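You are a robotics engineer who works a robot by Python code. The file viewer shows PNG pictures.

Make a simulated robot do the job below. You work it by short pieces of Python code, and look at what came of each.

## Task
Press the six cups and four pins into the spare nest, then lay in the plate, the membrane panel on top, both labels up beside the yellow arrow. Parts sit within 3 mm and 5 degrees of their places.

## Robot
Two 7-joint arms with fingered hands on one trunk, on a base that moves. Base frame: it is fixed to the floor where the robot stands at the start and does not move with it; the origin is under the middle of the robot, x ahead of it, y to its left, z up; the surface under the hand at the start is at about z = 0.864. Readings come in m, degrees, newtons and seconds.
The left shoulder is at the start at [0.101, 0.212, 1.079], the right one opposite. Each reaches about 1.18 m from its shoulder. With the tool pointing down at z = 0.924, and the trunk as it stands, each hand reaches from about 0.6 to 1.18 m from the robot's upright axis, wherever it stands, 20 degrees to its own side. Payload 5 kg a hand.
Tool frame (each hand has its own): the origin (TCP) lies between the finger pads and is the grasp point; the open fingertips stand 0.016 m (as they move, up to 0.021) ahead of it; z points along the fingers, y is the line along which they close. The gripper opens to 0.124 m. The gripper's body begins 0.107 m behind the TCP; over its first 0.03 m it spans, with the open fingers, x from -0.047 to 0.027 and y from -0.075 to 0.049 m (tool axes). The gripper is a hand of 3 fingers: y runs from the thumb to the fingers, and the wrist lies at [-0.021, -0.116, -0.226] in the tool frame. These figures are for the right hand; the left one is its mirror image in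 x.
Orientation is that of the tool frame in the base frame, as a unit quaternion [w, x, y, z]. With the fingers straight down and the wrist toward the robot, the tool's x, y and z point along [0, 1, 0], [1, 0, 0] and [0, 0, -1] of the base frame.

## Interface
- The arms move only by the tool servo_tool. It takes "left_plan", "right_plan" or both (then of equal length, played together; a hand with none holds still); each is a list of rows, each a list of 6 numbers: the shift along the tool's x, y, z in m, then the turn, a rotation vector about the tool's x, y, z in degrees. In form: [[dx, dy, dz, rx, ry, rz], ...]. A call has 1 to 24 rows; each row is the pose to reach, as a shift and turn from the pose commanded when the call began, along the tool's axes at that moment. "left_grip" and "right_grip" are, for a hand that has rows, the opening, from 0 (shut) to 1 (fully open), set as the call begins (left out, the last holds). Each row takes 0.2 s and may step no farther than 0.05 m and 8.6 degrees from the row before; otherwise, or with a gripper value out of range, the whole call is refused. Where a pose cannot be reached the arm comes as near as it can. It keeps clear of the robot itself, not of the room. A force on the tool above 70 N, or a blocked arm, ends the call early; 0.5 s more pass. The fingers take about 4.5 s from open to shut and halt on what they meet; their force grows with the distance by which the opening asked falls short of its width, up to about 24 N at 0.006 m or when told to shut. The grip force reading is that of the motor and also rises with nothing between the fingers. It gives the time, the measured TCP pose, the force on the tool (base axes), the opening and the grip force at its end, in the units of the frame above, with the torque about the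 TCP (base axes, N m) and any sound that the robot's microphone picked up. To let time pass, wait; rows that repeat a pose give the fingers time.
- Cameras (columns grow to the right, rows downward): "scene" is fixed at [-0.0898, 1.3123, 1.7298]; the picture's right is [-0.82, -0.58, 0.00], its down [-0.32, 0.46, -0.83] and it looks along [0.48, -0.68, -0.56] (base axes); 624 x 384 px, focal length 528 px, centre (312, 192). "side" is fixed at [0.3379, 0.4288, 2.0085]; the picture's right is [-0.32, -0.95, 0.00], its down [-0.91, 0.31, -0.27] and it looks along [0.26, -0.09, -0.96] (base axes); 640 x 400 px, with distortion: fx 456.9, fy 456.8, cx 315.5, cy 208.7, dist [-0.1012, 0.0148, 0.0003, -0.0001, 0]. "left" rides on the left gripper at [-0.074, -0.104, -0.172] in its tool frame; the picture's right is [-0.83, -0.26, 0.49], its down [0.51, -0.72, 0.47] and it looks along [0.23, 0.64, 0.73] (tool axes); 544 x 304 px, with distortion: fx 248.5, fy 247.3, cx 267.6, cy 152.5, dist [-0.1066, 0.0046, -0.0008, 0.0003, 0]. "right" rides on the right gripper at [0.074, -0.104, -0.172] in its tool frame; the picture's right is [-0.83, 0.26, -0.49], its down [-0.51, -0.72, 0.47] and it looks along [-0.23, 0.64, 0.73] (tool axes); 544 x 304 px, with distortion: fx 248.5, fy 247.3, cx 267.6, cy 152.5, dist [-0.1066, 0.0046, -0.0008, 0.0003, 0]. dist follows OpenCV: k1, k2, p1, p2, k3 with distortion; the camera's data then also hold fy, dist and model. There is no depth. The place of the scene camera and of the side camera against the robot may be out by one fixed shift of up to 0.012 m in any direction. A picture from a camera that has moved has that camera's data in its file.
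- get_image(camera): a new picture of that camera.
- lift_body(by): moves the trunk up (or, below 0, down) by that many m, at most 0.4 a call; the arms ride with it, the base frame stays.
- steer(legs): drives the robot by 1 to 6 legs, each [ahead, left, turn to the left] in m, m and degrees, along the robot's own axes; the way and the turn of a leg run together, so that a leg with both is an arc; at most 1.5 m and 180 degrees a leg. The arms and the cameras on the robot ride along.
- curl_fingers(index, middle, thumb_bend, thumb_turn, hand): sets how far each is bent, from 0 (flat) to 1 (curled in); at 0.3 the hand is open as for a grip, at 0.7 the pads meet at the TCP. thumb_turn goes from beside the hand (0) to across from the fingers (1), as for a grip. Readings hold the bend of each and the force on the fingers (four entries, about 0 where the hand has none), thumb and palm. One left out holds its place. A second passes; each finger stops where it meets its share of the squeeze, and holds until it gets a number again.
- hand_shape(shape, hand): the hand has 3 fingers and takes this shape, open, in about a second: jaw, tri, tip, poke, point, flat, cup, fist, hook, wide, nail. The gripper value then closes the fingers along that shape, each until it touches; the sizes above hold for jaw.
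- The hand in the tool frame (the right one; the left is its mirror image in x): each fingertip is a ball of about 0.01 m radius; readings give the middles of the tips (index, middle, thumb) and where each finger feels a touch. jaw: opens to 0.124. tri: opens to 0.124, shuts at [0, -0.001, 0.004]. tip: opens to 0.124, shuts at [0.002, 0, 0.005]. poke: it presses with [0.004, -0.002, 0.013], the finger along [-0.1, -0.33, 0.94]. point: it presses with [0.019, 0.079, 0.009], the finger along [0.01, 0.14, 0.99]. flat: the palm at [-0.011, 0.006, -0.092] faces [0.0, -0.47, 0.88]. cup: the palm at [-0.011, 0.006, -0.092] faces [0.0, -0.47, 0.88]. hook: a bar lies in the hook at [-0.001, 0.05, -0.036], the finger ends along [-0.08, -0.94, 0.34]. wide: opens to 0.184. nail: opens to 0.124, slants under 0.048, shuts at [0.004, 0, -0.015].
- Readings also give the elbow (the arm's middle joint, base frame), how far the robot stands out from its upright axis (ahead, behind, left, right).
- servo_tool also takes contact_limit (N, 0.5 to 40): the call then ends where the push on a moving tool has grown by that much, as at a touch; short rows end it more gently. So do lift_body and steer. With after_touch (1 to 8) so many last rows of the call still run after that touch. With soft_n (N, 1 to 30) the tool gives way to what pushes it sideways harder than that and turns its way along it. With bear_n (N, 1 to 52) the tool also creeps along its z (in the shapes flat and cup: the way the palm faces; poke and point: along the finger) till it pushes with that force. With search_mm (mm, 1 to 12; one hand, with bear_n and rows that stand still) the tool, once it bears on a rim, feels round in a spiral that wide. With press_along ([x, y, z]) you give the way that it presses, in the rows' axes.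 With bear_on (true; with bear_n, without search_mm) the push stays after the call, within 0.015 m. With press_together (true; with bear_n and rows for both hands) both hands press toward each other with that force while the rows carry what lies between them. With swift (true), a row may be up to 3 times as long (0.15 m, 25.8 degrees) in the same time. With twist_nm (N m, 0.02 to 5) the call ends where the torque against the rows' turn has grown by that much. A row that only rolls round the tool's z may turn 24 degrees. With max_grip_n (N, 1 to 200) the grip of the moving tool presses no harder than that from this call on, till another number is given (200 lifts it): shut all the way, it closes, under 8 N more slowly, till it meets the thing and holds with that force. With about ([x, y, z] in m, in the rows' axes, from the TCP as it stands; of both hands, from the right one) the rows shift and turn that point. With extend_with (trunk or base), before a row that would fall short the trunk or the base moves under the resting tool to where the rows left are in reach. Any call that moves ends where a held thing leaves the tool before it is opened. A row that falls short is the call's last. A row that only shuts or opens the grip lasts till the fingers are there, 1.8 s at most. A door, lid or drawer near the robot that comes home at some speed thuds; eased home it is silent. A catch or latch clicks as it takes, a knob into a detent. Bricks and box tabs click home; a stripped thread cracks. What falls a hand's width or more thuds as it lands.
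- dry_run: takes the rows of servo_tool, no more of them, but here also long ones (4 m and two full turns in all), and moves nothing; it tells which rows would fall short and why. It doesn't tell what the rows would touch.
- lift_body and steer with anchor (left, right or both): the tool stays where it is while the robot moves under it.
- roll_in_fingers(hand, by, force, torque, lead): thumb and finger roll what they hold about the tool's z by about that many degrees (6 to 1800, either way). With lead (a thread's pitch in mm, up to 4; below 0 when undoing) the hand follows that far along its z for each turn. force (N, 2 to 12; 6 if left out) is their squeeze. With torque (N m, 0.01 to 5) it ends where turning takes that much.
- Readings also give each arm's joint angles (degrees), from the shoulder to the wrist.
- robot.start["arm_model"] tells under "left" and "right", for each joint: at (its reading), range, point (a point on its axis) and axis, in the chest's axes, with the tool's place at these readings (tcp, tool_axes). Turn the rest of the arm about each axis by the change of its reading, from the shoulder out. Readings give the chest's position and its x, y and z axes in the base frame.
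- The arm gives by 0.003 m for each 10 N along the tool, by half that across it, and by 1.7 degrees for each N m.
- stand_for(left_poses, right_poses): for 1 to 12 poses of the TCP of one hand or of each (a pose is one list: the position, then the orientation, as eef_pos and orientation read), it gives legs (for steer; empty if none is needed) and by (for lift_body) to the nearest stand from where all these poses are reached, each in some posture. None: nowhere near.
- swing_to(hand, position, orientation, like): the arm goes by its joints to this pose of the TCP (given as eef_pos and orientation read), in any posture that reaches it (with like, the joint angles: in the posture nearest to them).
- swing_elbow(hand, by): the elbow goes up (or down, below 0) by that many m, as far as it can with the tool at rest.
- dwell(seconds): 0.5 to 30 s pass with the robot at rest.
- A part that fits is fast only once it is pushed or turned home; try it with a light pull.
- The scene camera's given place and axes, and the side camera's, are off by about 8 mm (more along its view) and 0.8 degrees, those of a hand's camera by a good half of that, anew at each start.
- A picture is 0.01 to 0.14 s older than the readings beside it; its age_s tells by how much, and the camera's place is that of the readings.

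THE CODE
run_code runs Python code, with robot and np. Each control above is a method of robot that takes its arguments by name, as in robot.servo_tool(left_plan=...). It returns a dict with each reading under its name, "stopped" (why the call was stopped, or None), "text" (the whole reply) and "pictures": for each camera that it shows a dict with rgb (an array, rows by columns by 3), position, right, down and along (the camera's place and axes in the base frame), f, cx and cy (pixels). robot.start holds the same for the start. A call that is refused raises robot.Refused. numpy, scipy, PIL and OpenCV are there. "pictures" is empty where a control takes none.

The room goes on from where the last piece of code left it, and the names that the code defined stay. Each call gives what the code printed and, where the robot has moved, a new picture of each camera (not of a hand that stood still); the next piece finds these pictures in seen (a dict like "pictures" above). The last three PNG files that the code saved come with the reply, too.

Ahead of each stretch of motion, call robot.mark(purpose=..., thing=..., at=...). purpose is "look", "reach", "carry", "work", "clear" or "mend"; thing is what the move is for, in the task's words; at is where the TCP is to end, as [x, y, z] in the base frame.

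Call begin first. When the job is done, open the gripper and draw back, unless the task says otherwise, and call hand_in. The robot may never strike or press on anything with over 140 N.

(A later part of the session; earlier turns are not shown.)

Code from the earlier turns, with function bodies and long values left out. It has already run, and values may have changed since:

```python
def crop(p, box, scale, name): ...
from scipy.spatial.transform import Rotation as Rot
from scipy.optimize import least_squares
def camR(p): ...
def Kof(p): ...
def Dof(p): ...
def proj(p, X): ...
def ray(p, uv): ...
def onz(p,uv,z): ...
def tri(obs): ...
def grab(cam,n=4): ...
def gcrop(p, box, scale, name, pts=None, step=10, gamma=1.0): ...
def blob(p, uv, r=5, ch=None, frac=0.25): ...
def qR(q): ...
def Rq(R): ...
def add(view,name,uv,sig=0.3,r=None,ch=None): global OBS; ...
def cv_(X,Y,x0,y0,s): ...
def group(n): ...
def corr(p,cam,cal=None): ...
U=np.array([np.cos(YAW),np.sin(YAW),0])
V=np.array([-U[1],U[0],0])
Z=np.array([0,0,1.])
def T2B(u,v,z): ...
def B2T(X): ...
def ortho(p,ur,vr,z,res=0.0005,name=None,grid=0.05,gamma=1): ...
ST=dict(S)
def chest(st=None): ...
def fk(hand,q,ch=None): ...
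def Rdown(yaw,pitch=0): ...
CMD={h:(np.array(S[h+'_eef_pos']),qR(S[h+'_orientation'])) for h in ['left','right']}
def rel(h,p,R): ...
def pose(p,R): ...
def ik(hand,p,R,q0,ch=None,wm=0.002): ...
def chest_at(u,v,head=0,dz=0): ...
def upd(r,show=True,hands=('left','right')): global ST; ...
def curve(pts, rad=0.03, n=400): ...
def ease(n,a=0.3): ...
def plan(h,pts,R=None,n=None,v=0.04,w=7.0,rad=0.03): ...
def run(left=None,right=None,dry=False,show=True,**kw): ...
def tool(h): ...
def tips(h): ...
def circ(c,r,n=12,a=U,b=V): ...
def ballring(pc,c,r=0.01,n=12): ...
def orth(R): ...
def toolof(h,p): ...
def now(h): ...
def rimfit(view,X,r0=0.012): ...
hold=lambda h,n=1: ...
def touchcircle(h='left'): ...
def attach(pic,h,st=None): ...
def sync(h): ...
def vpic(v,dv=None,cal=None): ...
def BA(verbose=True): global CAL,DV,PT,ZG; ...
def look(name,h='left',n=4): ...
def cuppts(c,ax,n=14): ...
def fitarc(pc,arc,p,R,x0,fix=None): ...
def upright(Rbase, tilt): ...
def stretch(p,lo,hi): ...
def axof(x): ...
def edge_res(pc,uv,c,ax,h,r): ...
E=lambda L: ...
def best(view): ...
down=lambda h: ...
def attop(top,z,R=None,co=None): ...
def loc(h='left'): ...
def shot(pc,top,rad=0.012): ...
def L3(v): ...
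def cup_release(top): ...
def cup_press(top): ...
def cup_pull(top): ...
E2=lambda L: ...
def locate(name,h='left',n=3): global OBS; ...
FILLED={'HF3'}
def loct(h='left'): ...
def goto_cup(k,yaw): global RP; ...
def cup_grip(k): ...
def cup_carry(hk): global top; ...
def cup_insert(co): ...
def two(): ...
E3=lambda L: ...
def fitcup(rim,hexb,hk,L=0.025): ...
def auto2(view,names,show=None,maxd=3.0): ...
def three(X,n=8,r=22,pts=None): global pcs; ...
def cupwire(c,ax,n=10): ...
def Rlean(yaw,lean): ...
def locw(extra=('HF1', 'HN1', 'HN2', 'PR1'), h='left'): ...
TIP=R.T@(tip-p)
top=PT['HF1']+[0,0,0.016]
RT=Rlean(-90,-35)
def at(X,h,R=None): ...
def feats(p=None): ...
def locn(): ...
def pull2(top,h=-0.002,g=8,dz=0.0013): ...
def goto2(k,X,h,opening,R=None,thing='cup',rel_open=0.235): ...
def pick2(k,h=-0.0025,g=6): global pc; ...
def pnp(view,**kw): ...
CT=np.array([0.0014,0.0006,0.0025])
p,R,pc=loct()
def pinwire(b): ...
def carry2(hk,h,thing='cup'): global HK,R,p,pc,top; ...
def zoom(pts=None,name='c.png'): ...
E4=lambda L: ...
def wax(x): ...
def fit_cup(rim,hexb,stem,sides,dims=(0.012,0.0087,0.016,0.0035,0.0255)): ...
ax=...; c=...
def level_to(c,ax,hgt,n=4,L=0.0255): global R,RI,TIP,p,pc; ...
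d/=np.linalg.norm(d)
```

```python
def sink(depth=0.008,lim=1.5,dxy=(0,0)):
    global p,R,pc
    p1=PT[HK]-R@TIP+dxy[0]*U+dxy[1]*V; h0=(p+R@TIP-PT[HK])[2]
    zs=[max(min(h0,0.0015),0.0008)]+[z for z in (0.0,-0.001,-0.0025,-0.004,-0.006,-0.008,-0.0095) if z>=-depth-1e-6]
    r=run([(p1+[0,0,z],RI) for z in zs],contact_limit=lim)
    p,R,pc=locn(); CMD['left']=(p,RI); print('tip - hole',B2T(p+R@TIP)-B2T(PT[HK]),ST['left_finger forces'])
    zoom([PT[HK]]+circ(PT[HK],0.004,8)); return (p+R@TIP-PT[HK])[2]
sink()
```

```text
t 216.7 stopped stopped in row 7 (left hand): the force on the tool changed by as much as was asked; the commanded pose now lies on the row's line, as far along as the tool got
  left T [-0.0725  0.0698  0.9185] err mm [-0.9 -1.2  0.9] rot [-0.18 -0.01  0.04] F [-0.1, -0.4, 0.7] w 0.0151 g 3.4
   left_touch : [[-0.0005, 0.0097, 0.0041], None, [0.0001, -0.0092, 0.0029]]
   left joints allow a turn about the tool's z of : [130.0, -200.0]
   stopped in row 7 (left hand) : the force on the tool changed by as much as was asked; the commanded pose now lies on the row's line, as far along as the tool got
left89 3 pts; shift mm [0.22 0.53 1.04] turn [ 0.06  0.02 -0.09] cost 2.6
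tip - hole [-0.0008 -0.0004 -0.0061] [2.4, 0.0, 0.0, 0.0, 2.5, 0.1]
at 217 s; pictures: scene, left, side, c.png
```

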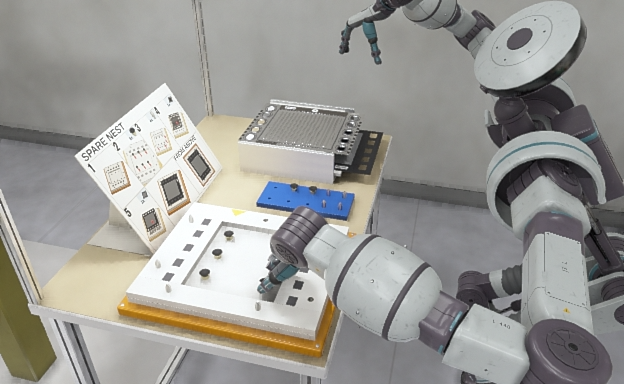

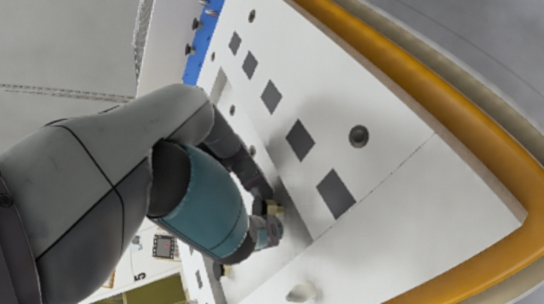

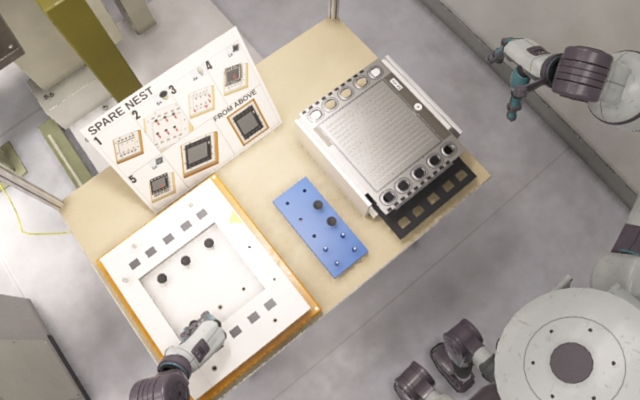

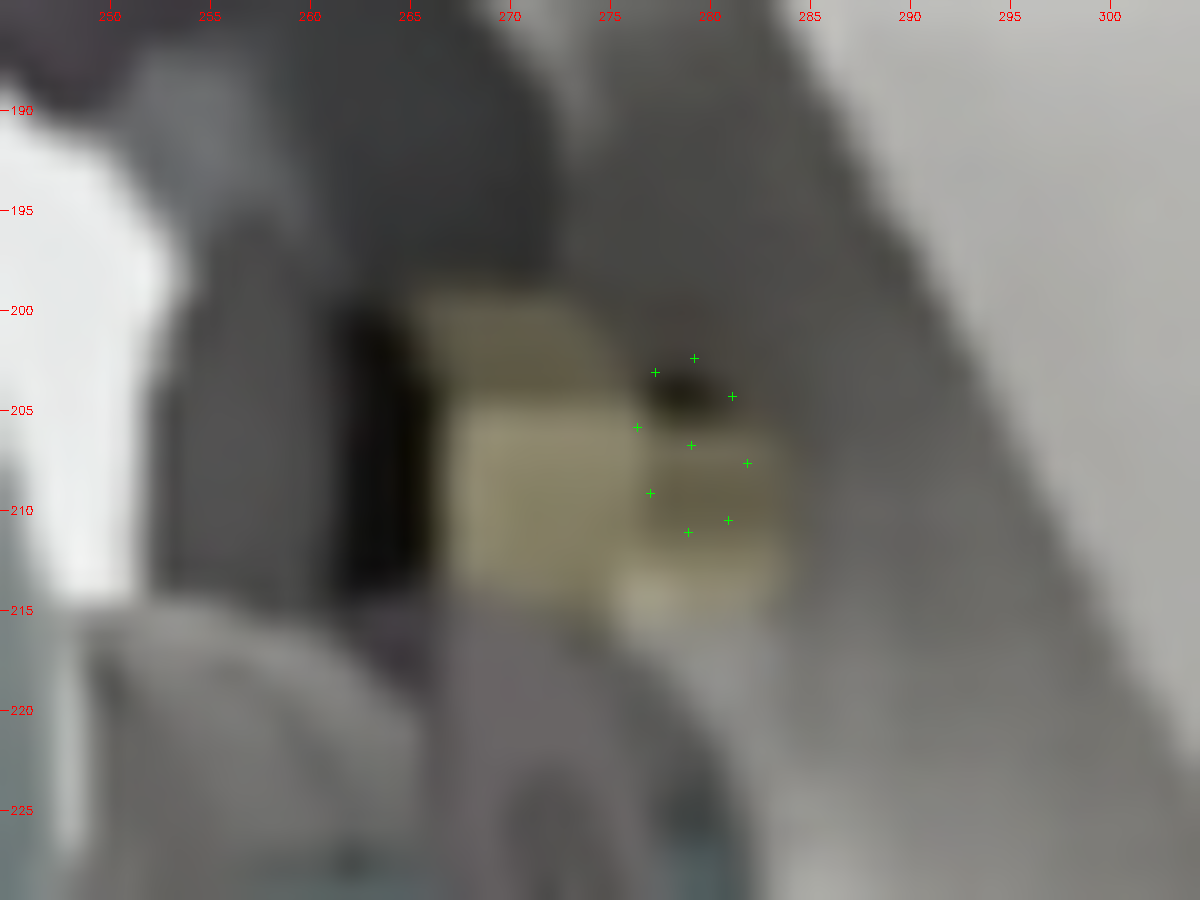

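```python
def fit_cup(rim,hexb,stem,sides,dims=(0.012,0.0087,0.016,0.0035,0.0255),floor=None):
    rim,hexb,stem,sides=map(E4,(rim,hexb,stem,sides)); rr,rh,hh,rs,L=dims
    tm=p+R@np.mean([t for t in ST['left_touch'] if t],0); c00=p+R@CT
    def f(x):
        ax=wax(x); c=c00+x[:3]; w=tm-c; w=w-(w@ax)*ax
        d=ray(pc,sides); n=np.cross(d,ax); n/=np.linalg.norm(n,axis=1,keepdims=True); sd=n@(c-pc['position'])
        low=(c+L*ax)[2]-0.003*np.hypot(ax[0],ax[1])-PT[HK][2]
        return np.r_[edge_res(pc,rim,c,ax,0,rr)/0.0007,edge_res(pc,hexb,c,ax,hh,rh)/0.001,edge_res(pc,stem,c,ax,L,rs)/0.001,sd.mean()/0.0002,w/0.001,0 if floor is None else low/floor]
    s_=least_squares(f,np.zeros(5),x_scale=[.001]*3+[.05]*2); x=s_.x; c=c00+x[:3]; ax=wax(x)
    print('top - hole',B2T(c)-B2T(PT[HK]),'axis uv deg',np.degrees([ax@U,ax@V]),'tip - hole',B2T(c+L*ax)-B2T(PT[HK]),np.round(s_.fun,1))
    zoom(cupwire(c,ax)); return c,ax
print(B2T(onz(pc,[(282.5,210.8)],PT[HK][2]+0.0007))-B2T(PT[HK]))
for fl in (None,0.0003):
    c,ax=fit_cup([(160,350),(143,450),(145,570),(320,330),(335,450),(325,570),(250,215)],[(575,290),(645,420),(612,640)],[(795,510)],[(720,418),(720,628)],floor=fl)
three(c+0.012*ax,pts=cupwire(c,ax)[:10],r=14)
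```

```text
[[-0.0025  0.0058  0.0007]]
top - hole [-0.0069  0.0023  0.0169] axis uv deg [ 35.4473 -11.6869] tip - hole [ 0.0089 -0.0029 -0.0025] [ 3.9  4.   5.  -5.  -8.3 -5.2  3.2 -0.3 -4.4 -1.1  5.   0.2  3.   0.9  2.6  0. ]
top - hole [-0.0008 -0.0002  0.0252] axis uv deg [-5.7813 14.6284] tip - hole [-0.0034  0.0063  0.0007] [ 0.  -0.1 -1.4 -0.2  0.5  0.3 -0.3  1.1 -0.8 -1.8 -1.3 -0.4 -0.1 -0.5 -0.1 -0.4]
left 241 181 11
side 180 312 22
scene 250 270 22
at 217 s; pictures: c.png, b.png
```

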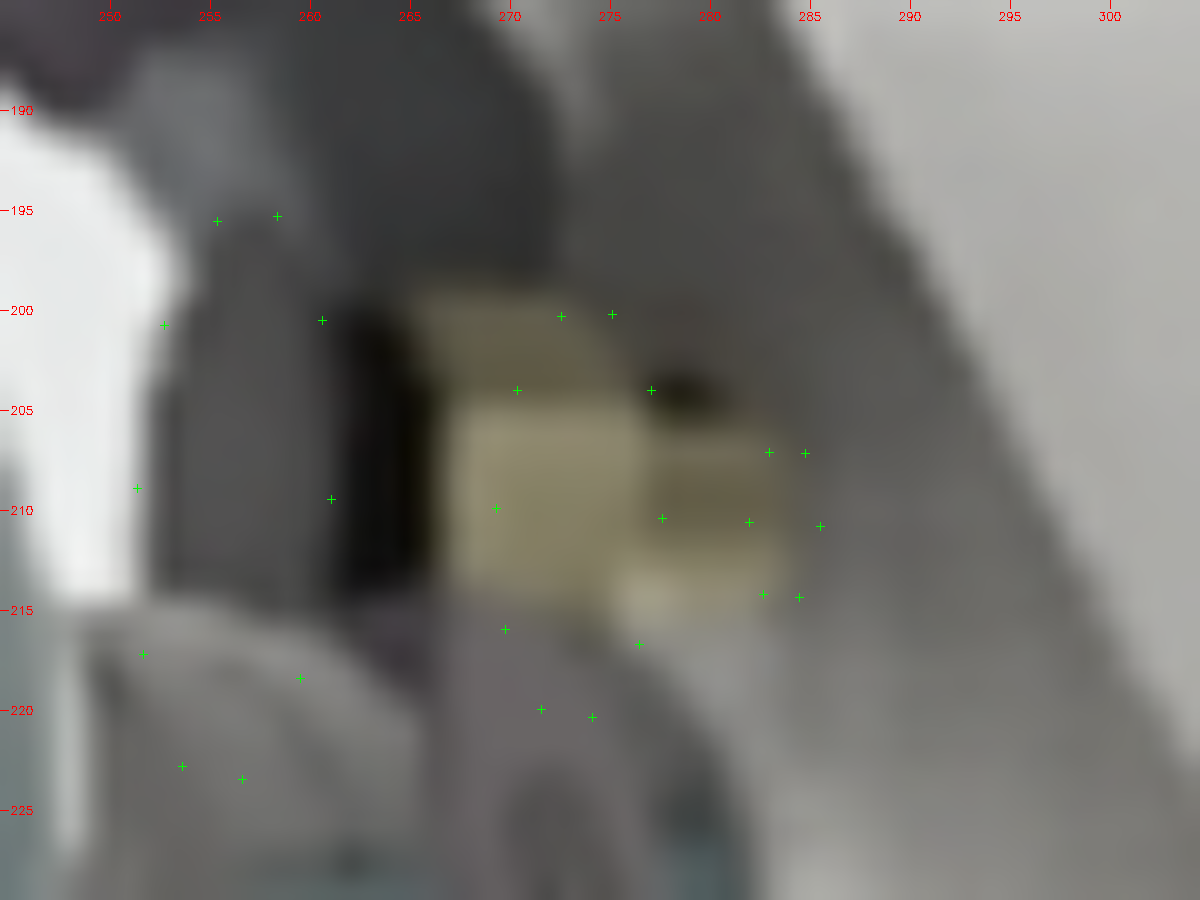

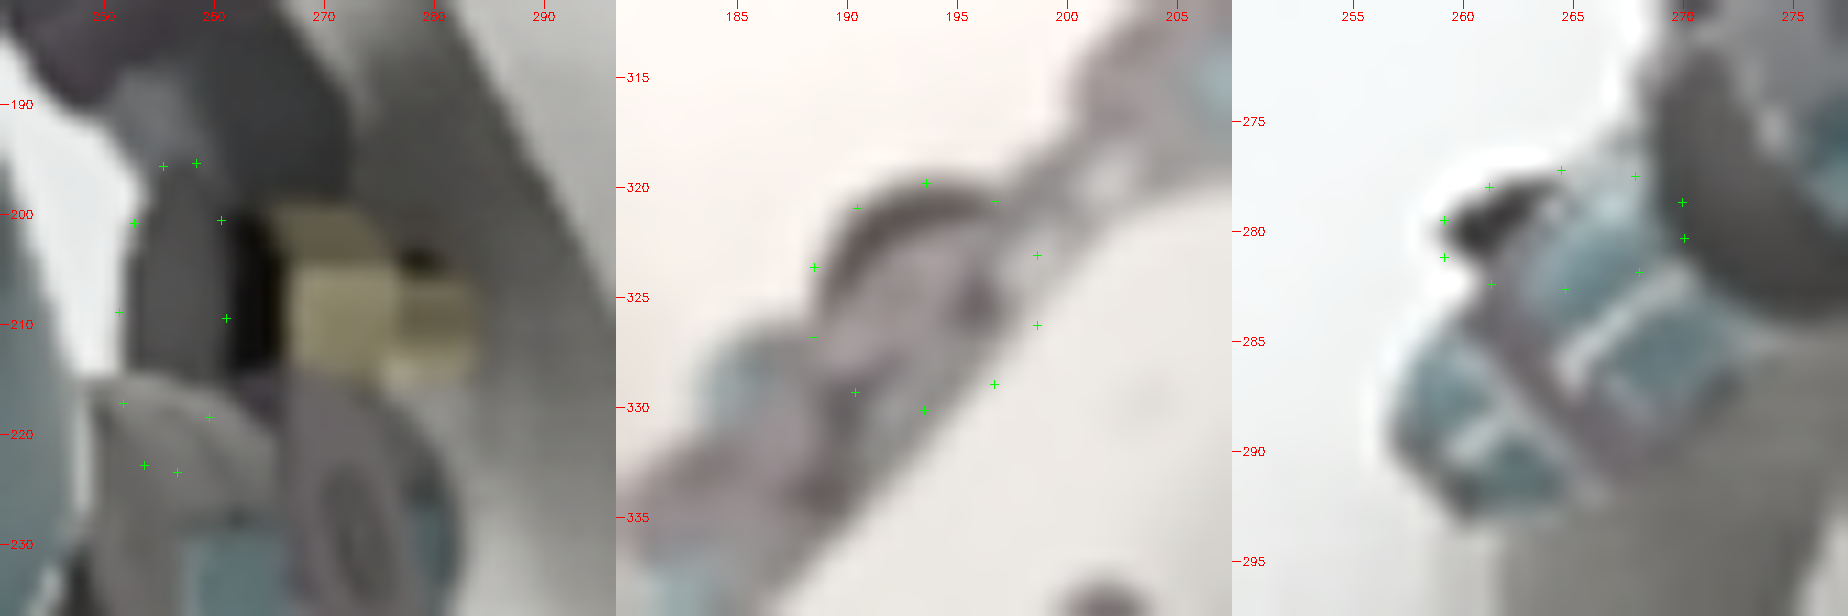

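```python
import inspect
p,R,pc=locn()
print(B2T(p), B2T(CMD['left'][0]), np.degrees(Rot.from_matrix(R@CMD['left'][1].T).as_rotvec()))
print({k:v for k,v in ST.items() if k.startswith('left')})
zoom(np.vstack([cupwire(c,ax)]))
three(PT[HK])
```

```text
left90 3 pts; shift mm [0.22 0.53 1.04] turn [ 0.06  0.03 -0.09] cost 2.6
[-0.0721  0.0702  0.9195] [-0.0721  0.0702  0.9195] [-0.1254  0.0115 -0.0507]
{'left_eef_pos': [0.4476, 0.6869, 0.9185], 'left_orientation': [-0.118, 0.946, 0.146, 0.264], 'left_force': [-0.1, -0.4, 0.7], 'left_wrist_torque': [-0.01, -0.02, 0.01], 'left_grip_width': 0.0151, 'left_grasp_force': 3.4, 'left_shape': 'tip', 'left_bend': [0.65, 0.97, 0.64, 1.0], 'left_finger forces': [2.4, 0.0, 0.0, 0.0, 2.5, 0.1], 'left_fingertips': [[-0.003, 0.0155, 0.0044], [0.0121, -0.004, -0.0644], [0.0004, -0.0189, 0.0037]], 'left_joint angles': [-24.5, 89.2, 69.3, 113.0, 112.6, -61.0, -85.0], 'left_elbow': [-0.1166, 0.712, 1.0748], "left joints allow a turn about the tool's z of": [130.0, -200.0], 'left_mean force': [-0.34, -0.01, 0.33], 'left_touch': [[-0.0005, 0.0097, 0.0041], None, [0.0001, -0.0092, 0.0029]]}
left 235 162 7
side 174 303 14
scene 242 266 14
at 217 s; pictures: c.png, b.png
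```

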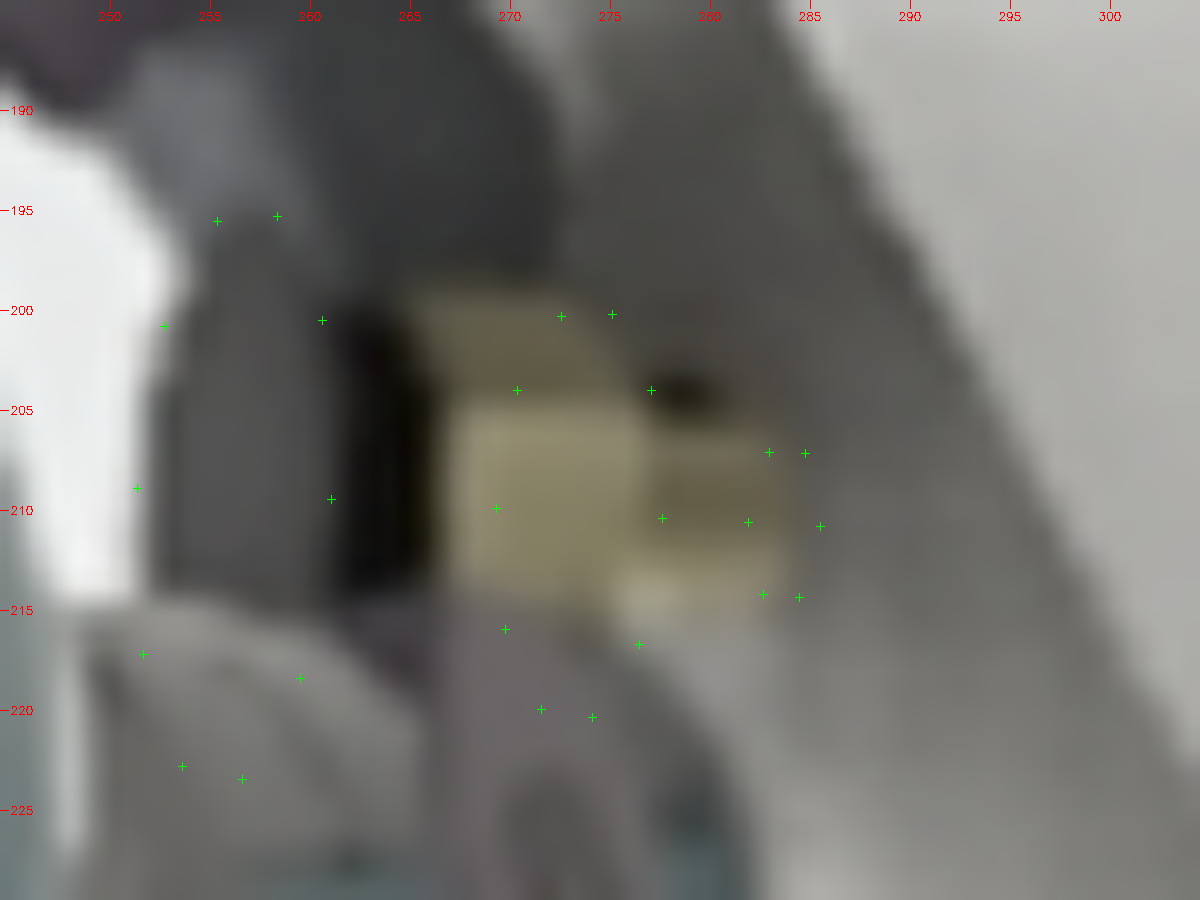

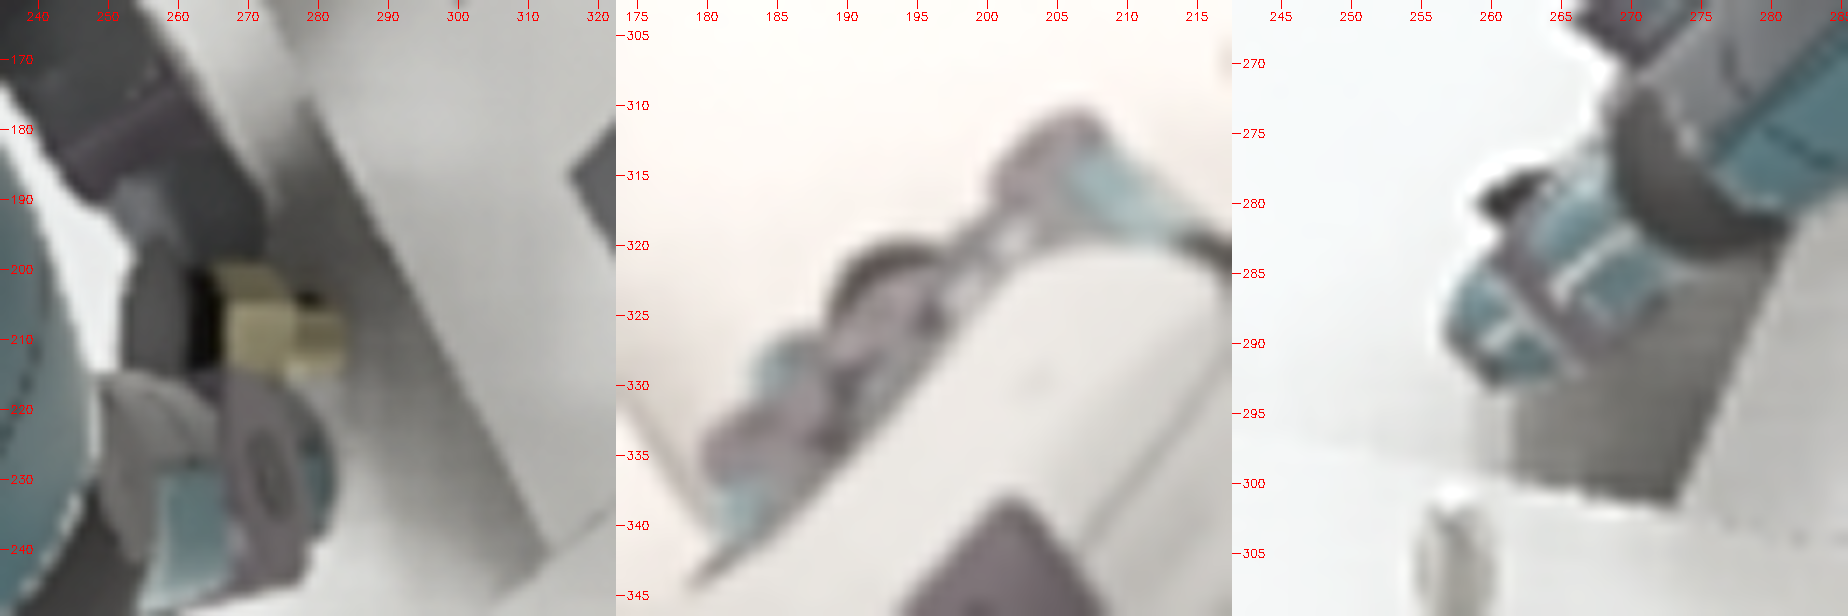

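```python
robot.mark(purpose='mend',thing='cup',at=L3(at(PT[HK],0.016)))
p0,R0=CMD['left']
r=run([(p0+[0,0,0.0025],R0)]*4,left_grip=0,max_grip_n=9)
print(ST['left_finger forces'],ST['left_touch'],ST['left_fingertips'])
pold,Rold=p,R
p,R,pc=locn(); CMD['left']=(p,R0)
c=p+R@Rold.T@(c-pold)
zoom(np.vstack([cupwire(c,ax)]))
```

```text
t 217.5 stopped None
  left T [-0.073   0.0685  0.921 ] err mm [-0.2 -1.9 -1. ] rot [-0.18 -0.01  0.04] F [-0.4, 0.6, -0.7] w 0.0154 g 4.8
   left_mean force : [0.22, -0.14, -0.67]
   left_touch : [[0.0006, 0.0092, 0.0026], None, [-0.0002, -0.0083, 0.0011]]
   right_mean force : [-0.01, -0.19, -0.12]
   left joints allow a turn about the tool's z of : [130.0, -200.0]
[2.9, 0.0, 0.0, 0.0, 3.1, 0.0] [[0.0006, 0.0092, 0.0026], None, [-0.0002, -0.0083, 0.0011]] [[-0.003, 0.0155, 0.0044], [0.012, -0.0035, -0.0658], [0.0004, -0.0189, 0.0037]]
left91 3 pts; shift mm [0.48 1.79 0.14] turn [ 0.02  0.   -0.21] cost 1.8
at 218 s; pictures: scene, side, c.png
```

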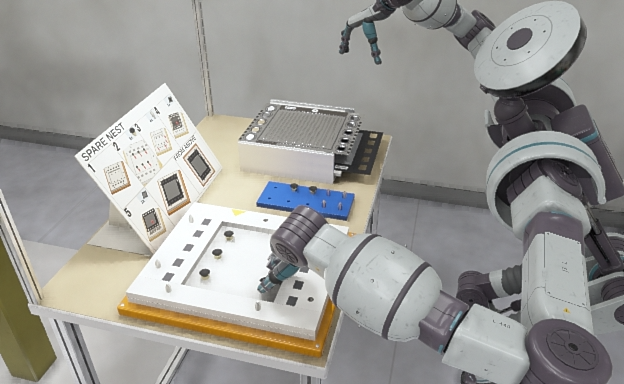

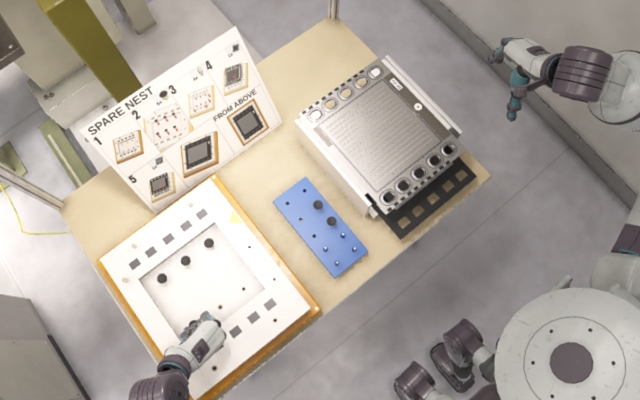

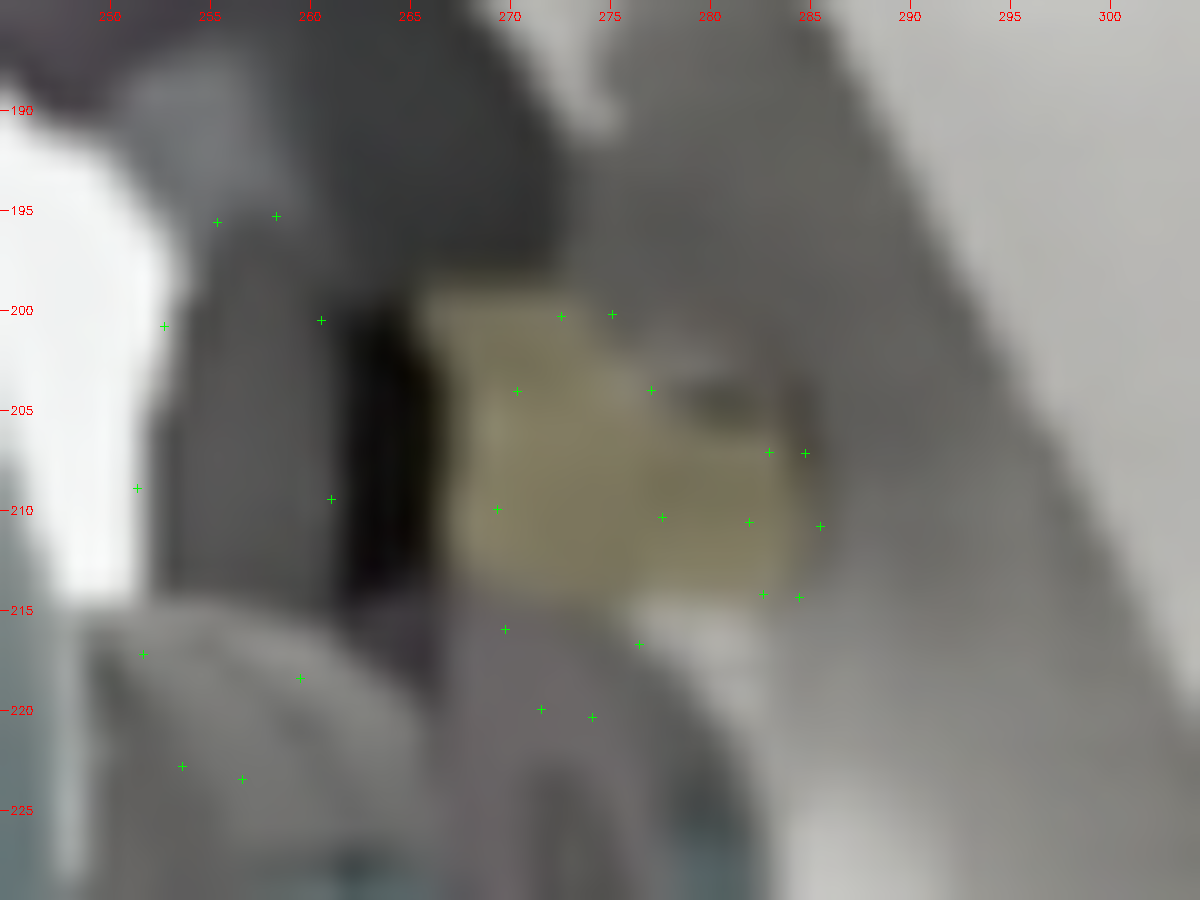

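```python
p,R,pc=locn(); CMD['left']=(p,CMD['left'][1])
g=robot.get_image(camera='left'); print({k:v for k,v in g.items() if k!='pictures' and k!='text'})
gcrop(stretch(pc['rgb'][185:230,245:305]) if False else pc,(245,185,305,230),20,'c.png',None,step=5,gamma=0.7)
```

```text
left92 3 pts; shift mm [0.48 1.79 0.14] turn [ 0.02  0.01 -0.21] cost 1.8
{'stopped': None, 'taken': ''}
at 218 s; pictures: c.png
```

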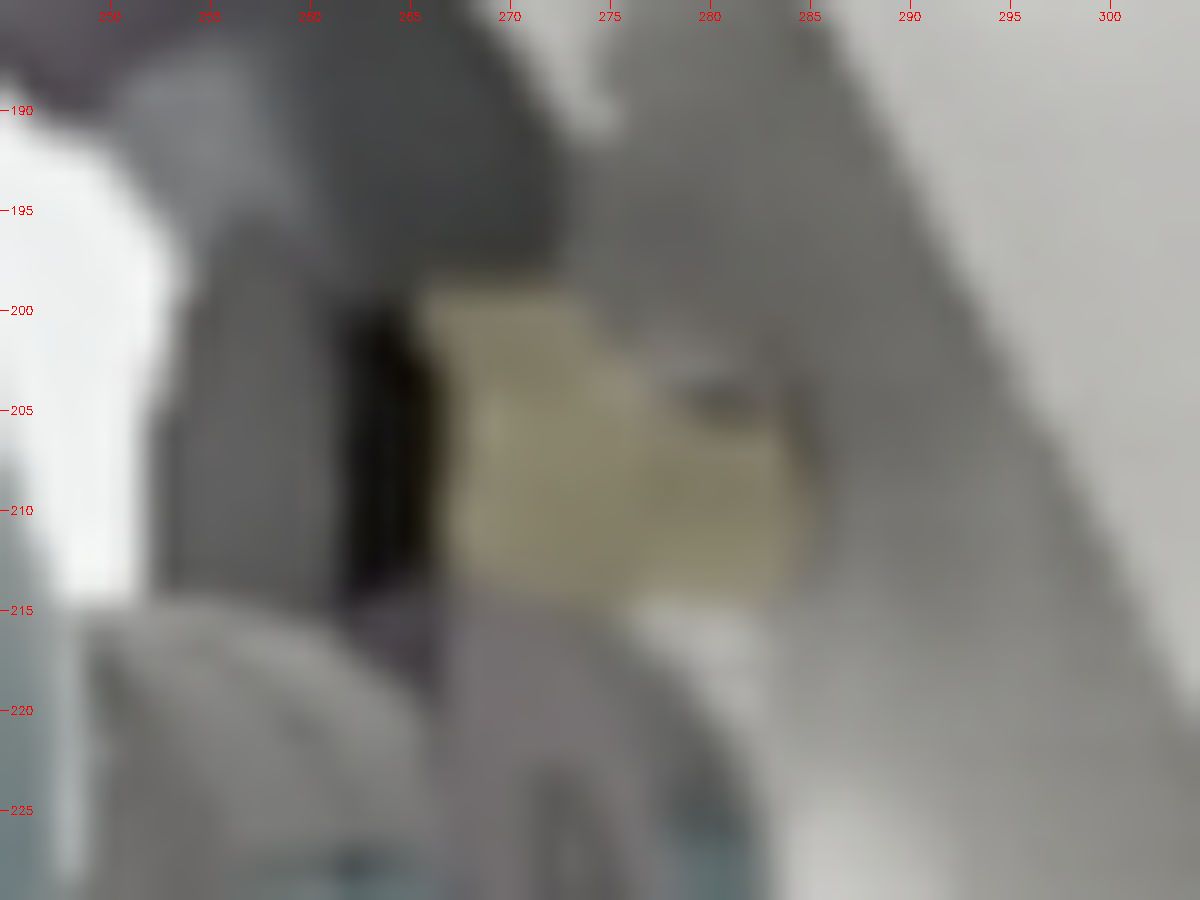

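```python
CT=R.T@(c-p)
print('old',B2T(c)-B2T(PT[HK]),np.degrees([ax@U,ax@V]))
def fit_cup(rim,hexb,stem,sides,dims=(0.012,0.0087,0.016,0.0035,0.0255),floor=None,x0=(0,0)):
    rim,hexb,stem,sides=map(E4,(rim,hexb,stem,sides)); rr,rh,hh,rs,L=dims
    tm=p+R@np.mean([t for t in ST['left_touch'] if t],0); c00=p+R@CT
    def f(x):
        ax=wax(x); c=c00+x[:3]; w=tm-c; w=w-(w@ax)*ax
        d=ray(pc,sides); n=np.cross(d,ax); n/=np.linalg.norm(n,axis=1,keepdims=True); sd=n@(c-pc['position'])
        low=(c+L*ax)[2]-0.003*np.hypot(ax[0],ax[1])-PT[HK][2]
        return np.r_[edge_res(pc,rim,c,ax,0,rr)/0.0007,edge_res(pc,hexb,c,ax,hh,rh)/0.001,edge_res(pc,stem,c,ax,L,rs)/0.001,sd.mean()/0.0002,w/0.001,0 if floor is None else low/floor]
    s_=least_squares(f,np.r_[0,0,0,x0],x_scale=[.001]*3+[.05]*2); x=s_.x; c=c00+x[:3]; ax=wax(x)
    print('top - hole',B2T(c)-B2T(PT[HK]),'axis uv deg',np.degrees([ax@U,ax@V]),'tip - hole',B2T(c+L*ax)-B2T(PT[HK]),np.round(s_.fun,1))
    zoom(cupwire(c,ax)); return c,ax
c2,ax2=fit_cup([(147,560),(150,480),(160,400),(185,320),(215,240),(255,218),(300,250),(330,330),(340,450),(338,550)],[(480,300),(515,370)],[(765,450),(785,520),(765,590)],[(650,432),(650,598)],x0=(0.25,0.1))
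print(B2T(pc['position']))
```

```text
old [-0.0006 -0.0004  0.0268] [-5.7813 14.6284]
top - hole [ 0.0002 -0.0001  0.0261] axis uv deg [-5.9613 11.6203] tip - hole [-0.0025  0.005   0.0013] [-0.9 -1.4 -1.6 -1.9 -0.   0.5  0.8  0.5 -0.8 -1.2  5.8  0.7 -0.7 -2.4  0.1 -0.9 -1.7 -0.9  0.1  0. ]
[-0.2274  0.1563  1.0406]
at 218 s; pictures: c.png
```

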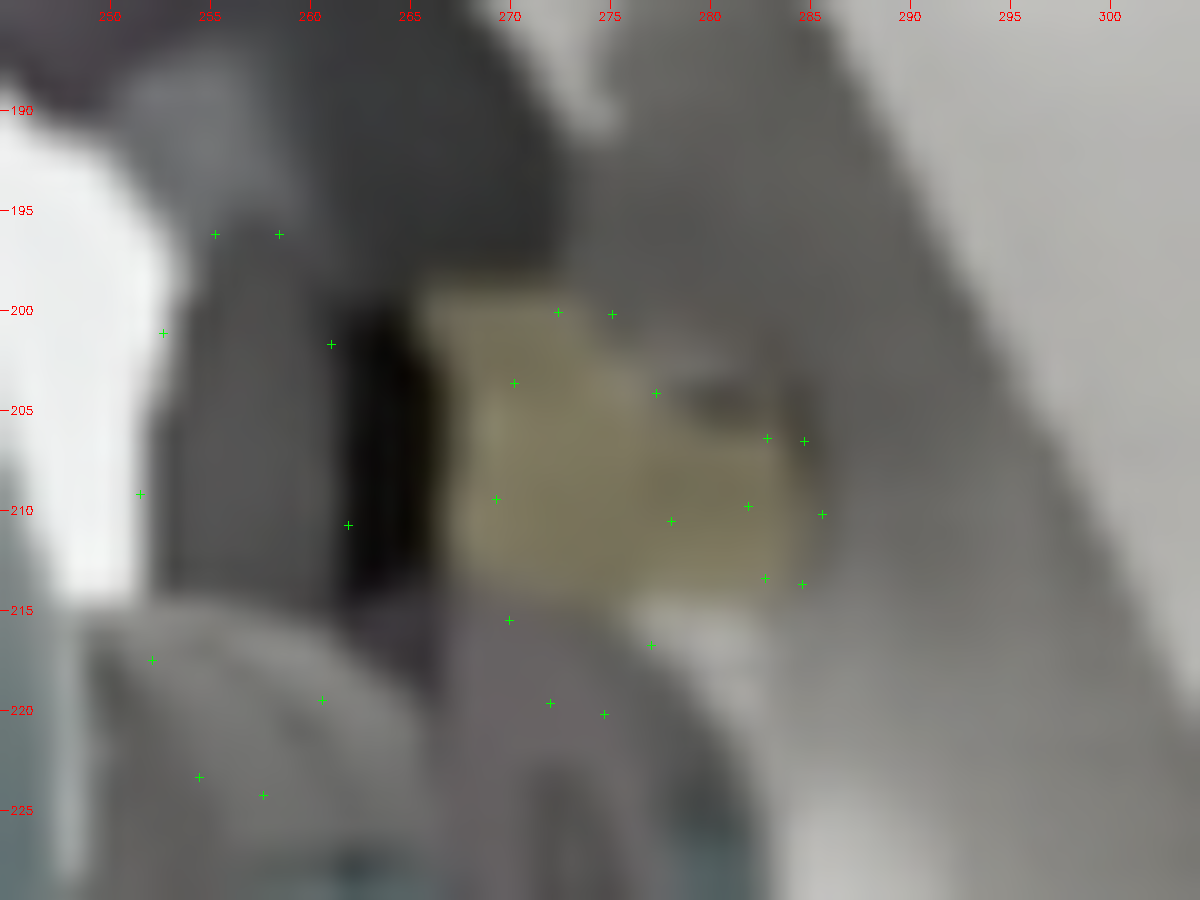

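```python
c3=(c+c2)/2; ax3=(ax+ax2); ax3/=np.linalg.norm(ax3)
print('RI vs RT',np.degrees(Rot.from_matrix(CMD['left'][1]@RT.T).as_rotvec())@np.array([U,V,Z]).T)
for fr in (0,0.6,1):
    dR=Rot.from_rotvec(Rot.align_vectors([-Z],[ax3])[0].as_rotvec()*fr).as_matrix()
    tipw=c3+0.0255*ax3
    ft=p+np.array(ST['left_fingertips'])@R.T
    print(fr,[np.round((dR@(f-tipw))@np.array([U,V,Z]).T*1000,1) for f in ft],(dR@R).T@np.array([U,V,Z]).T)
```

```text
RI vs RT [ 8.5843  2.2614 -0.    ]
0 [array([ -0.9, -19.1,  12.6]), array([-26.1, -10. ,  81.9]), array([ 1.8, 14.6, 20.1])] [[ 0.8412 -0.0843  0.534 ]
 [-0.0061 -0.9892 -0.1466]
 [ 0.5406  0.1201 -0.8327]]
0.6 [array([ -1.7, -17.2,  15.1]), array([-31.2,   1.3,  80.7]), array([ 0.6, 17.2, 17.9])] [[ 0.8062 -0.0059  0.5916]
 [-0.0012 -1.     -0.0084]
 [ 0.5917  0.006  -0.8062]]
1 [array([ -2.4, -15.7,  16.5]), array([-34.5,   8.7,  78.9]), array([-0.1, 18.8, 16.3])] [[ 0.781   0.0504  0.6225]
 [-0.0028 -0.9965  0.0841]
 [ 0.6245 -0.0674 -0.7781]]
at 218 s; pictures: none, as the robot has not moved
```

```python
tipw=c3+0.0255*ax3
a_=Rot.from_rotvec(Rot.align_vectors([ax3],[-Z])[0].as_rotvec()*0.9).apply(-Z)
level_to(tipw-0.0255*a_,a_,0.0015)
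print(ST['left_finger forces'],ST['left_touch'])
```

```text
t 218.7 stopped None
  left T [-0.0701  0.0662  0.9215] err mm [ 1.7 -2.1  0.3] rot [ 0.08 -0.13  0.22] F [-0.8, -0.2, -0.3] w 0.0154 g 3.1
   left_touch : [[-0.0012, 0.0085, 0.0033], None, [0.0002, -0.0085, 0.0012]]
   left joints allow a turn about the tool's z of : [130.0, -50.0]
left93 3 pts; shift mm [-1.32  1.85  0.04] turn [-0.07 -0.06  0.04] cost 1.8
tip - hole [ 0.0003 -0.0003  0.0018]
[2.9, 0.0, 0.0, 0.0, 3.1, 0.0] [[-0.0012, 0.0085, 0.0033], None, [0.0002, -0.0085, 0.0012]]
at 219 s; pictures: scene, left, side, c.png
```

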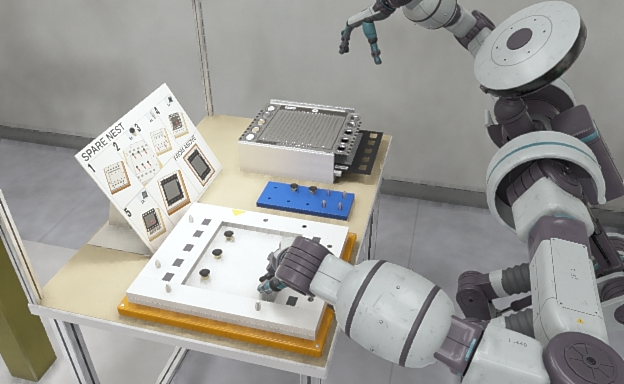

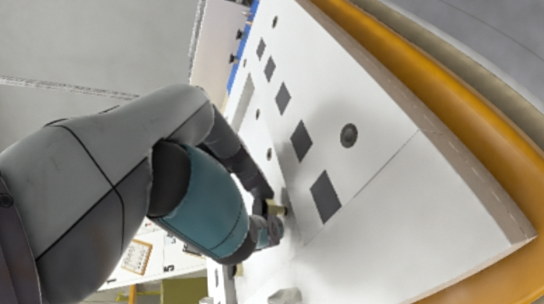

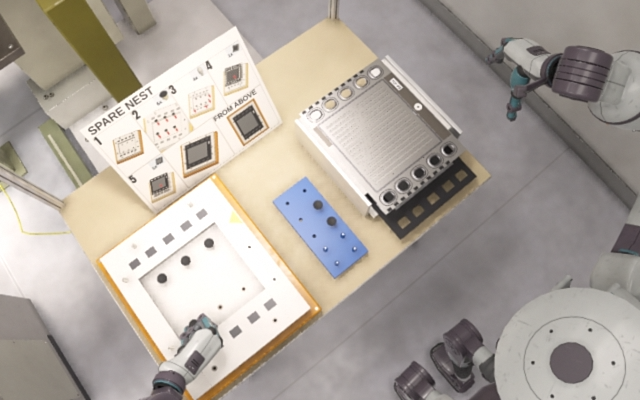

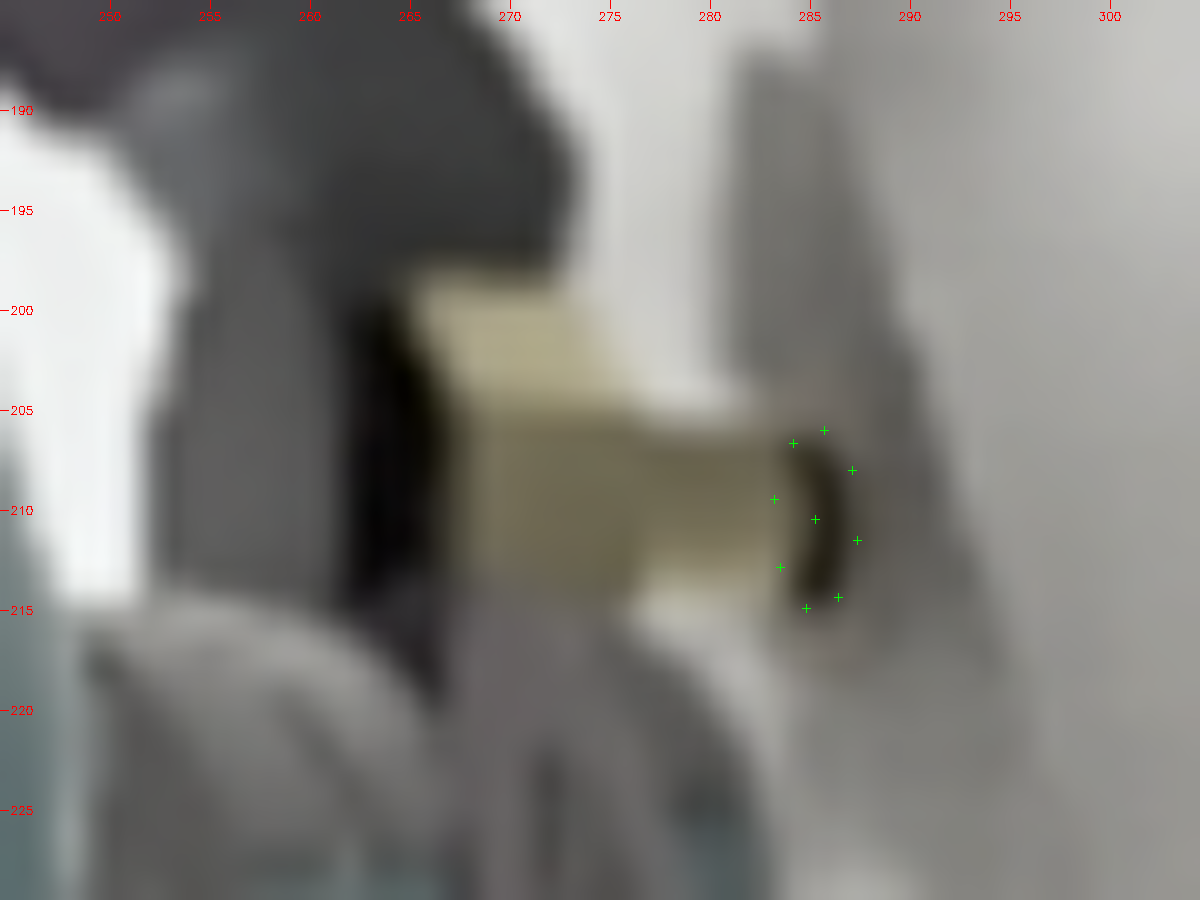

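```python
robot.mark(purpose='carry',thing='cup',at=L3(at(PT[HK],0.014)))
print(sink(0.004,2.0))
```

```text
t 220.2 stopped stopped in row 5 (left hand): the force on the tool changed by as much as was asked; the commanded pose now lies on the row's line, as far along as the tool got
  left T [-0.0714  0.0679  0.9195] err mm [-0.1 -0.8  3.8] rot [ 0.04 -0.13  0.33] F [-0.2, -1.2, 1.1] w 0.0154 g 4.4
   left_touch : [[-0.0009, 0.0076, 0.004], None, [-0.0014, -0.0087, 0.0018]]
   left joints allow a turn about the tool's z of : [130.0, -50.0]
   stopped in row 5 (left hand) : the force on the tool changed by as much as was asked; the commanded pose now lies on the row's line, as far along as the tool got
left94 3 pts; shift mm [-0.66  0.79 -0.57] turn [-0.04 -0.04 -0.16] cost 1.5
tip - hole [-0.0007  0.0002 -0.0008] [2.9, 0.0, 0.0, 0.0, 3.1, 0.0]
-0.0007937593391244002
at 220 s; pictures: scene, side, c.png
```

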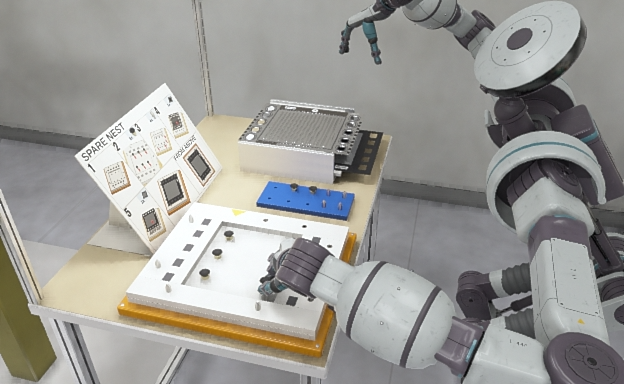

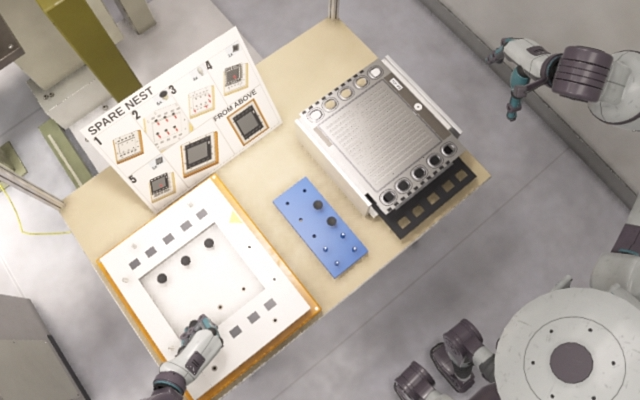

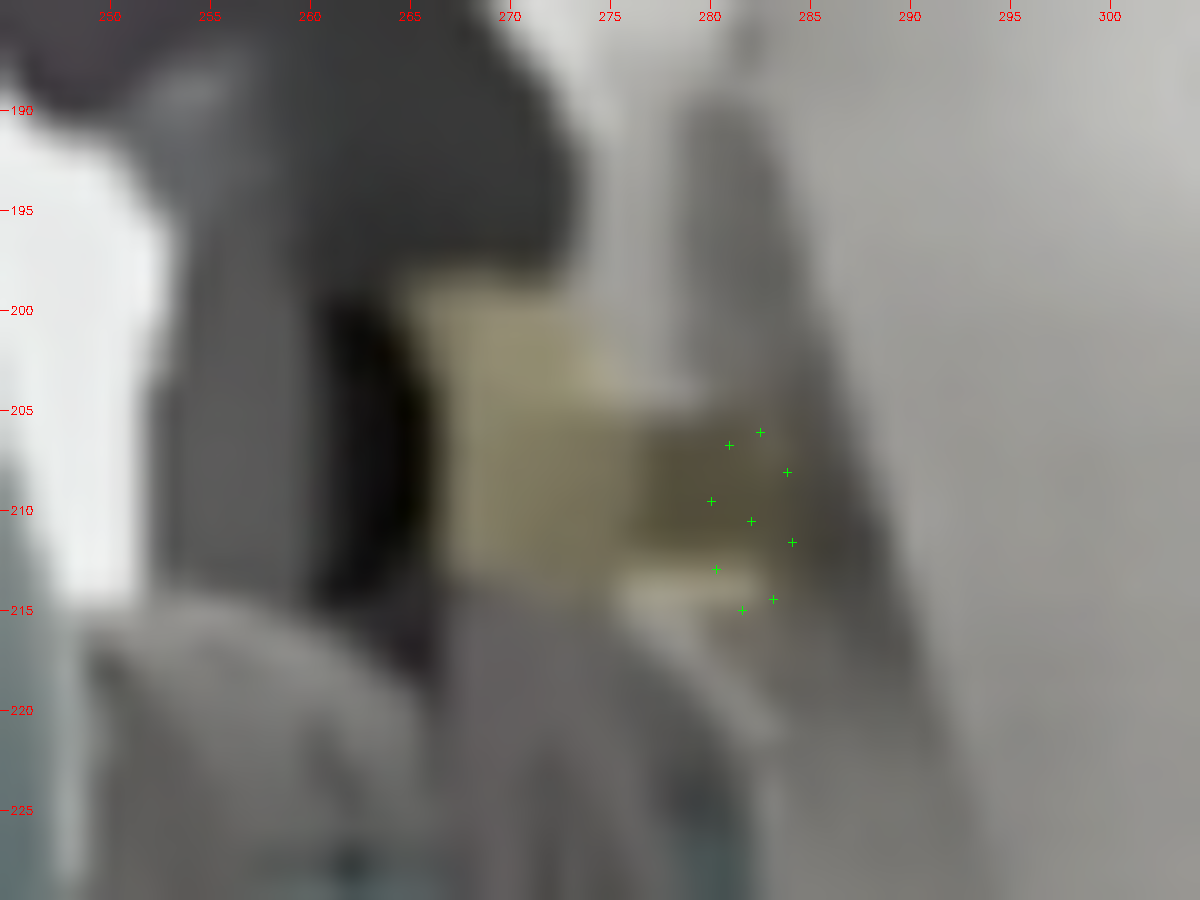

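```python
print(B2T(pc['position']))
print(sink(0.004,2.0,dxy=(0.0010,-0.0006)))
```

```text
[-0.2377  0.1754  1.0028]
t 221.9 stopped stopped in row 5 (left hand): the force on the tool changed by as much as was asked; the commanded pose now lies on the row's line, as far along as the tool got
  left T [-0.07    0.0684  0.9175] err mm [-0.1  0.3  1.8] rot [ 0.04 -0.13  0.33] F [0.2, -0.4, -0.5] w 0.0109 g 5.1
   left_touch : [[-0.0016, 0.0085, 0.0044], None, [-0.0011, -0.0093, 0.0029]]
   left joints allow a turn about the tool's z of : [130.0, -50.0]
   stopped in row 5 (left hand) : the force on the tool changed by as much as was asked; the commanded pose now lies on the row's line, as far along as the tool got
left95 3 pts; shift mm [-0.66  0.11  0.52] turn [-0.   -0.02 -0.08] cost 0.5
tip - hole [ 0.0004  0.0001 -0.0017] [4.5, 0.0, 0.0, 0.0, 4.6, 0.1]
-0.0016998207365401807
at 222 s; pictures: scene, left, side, c.png
```

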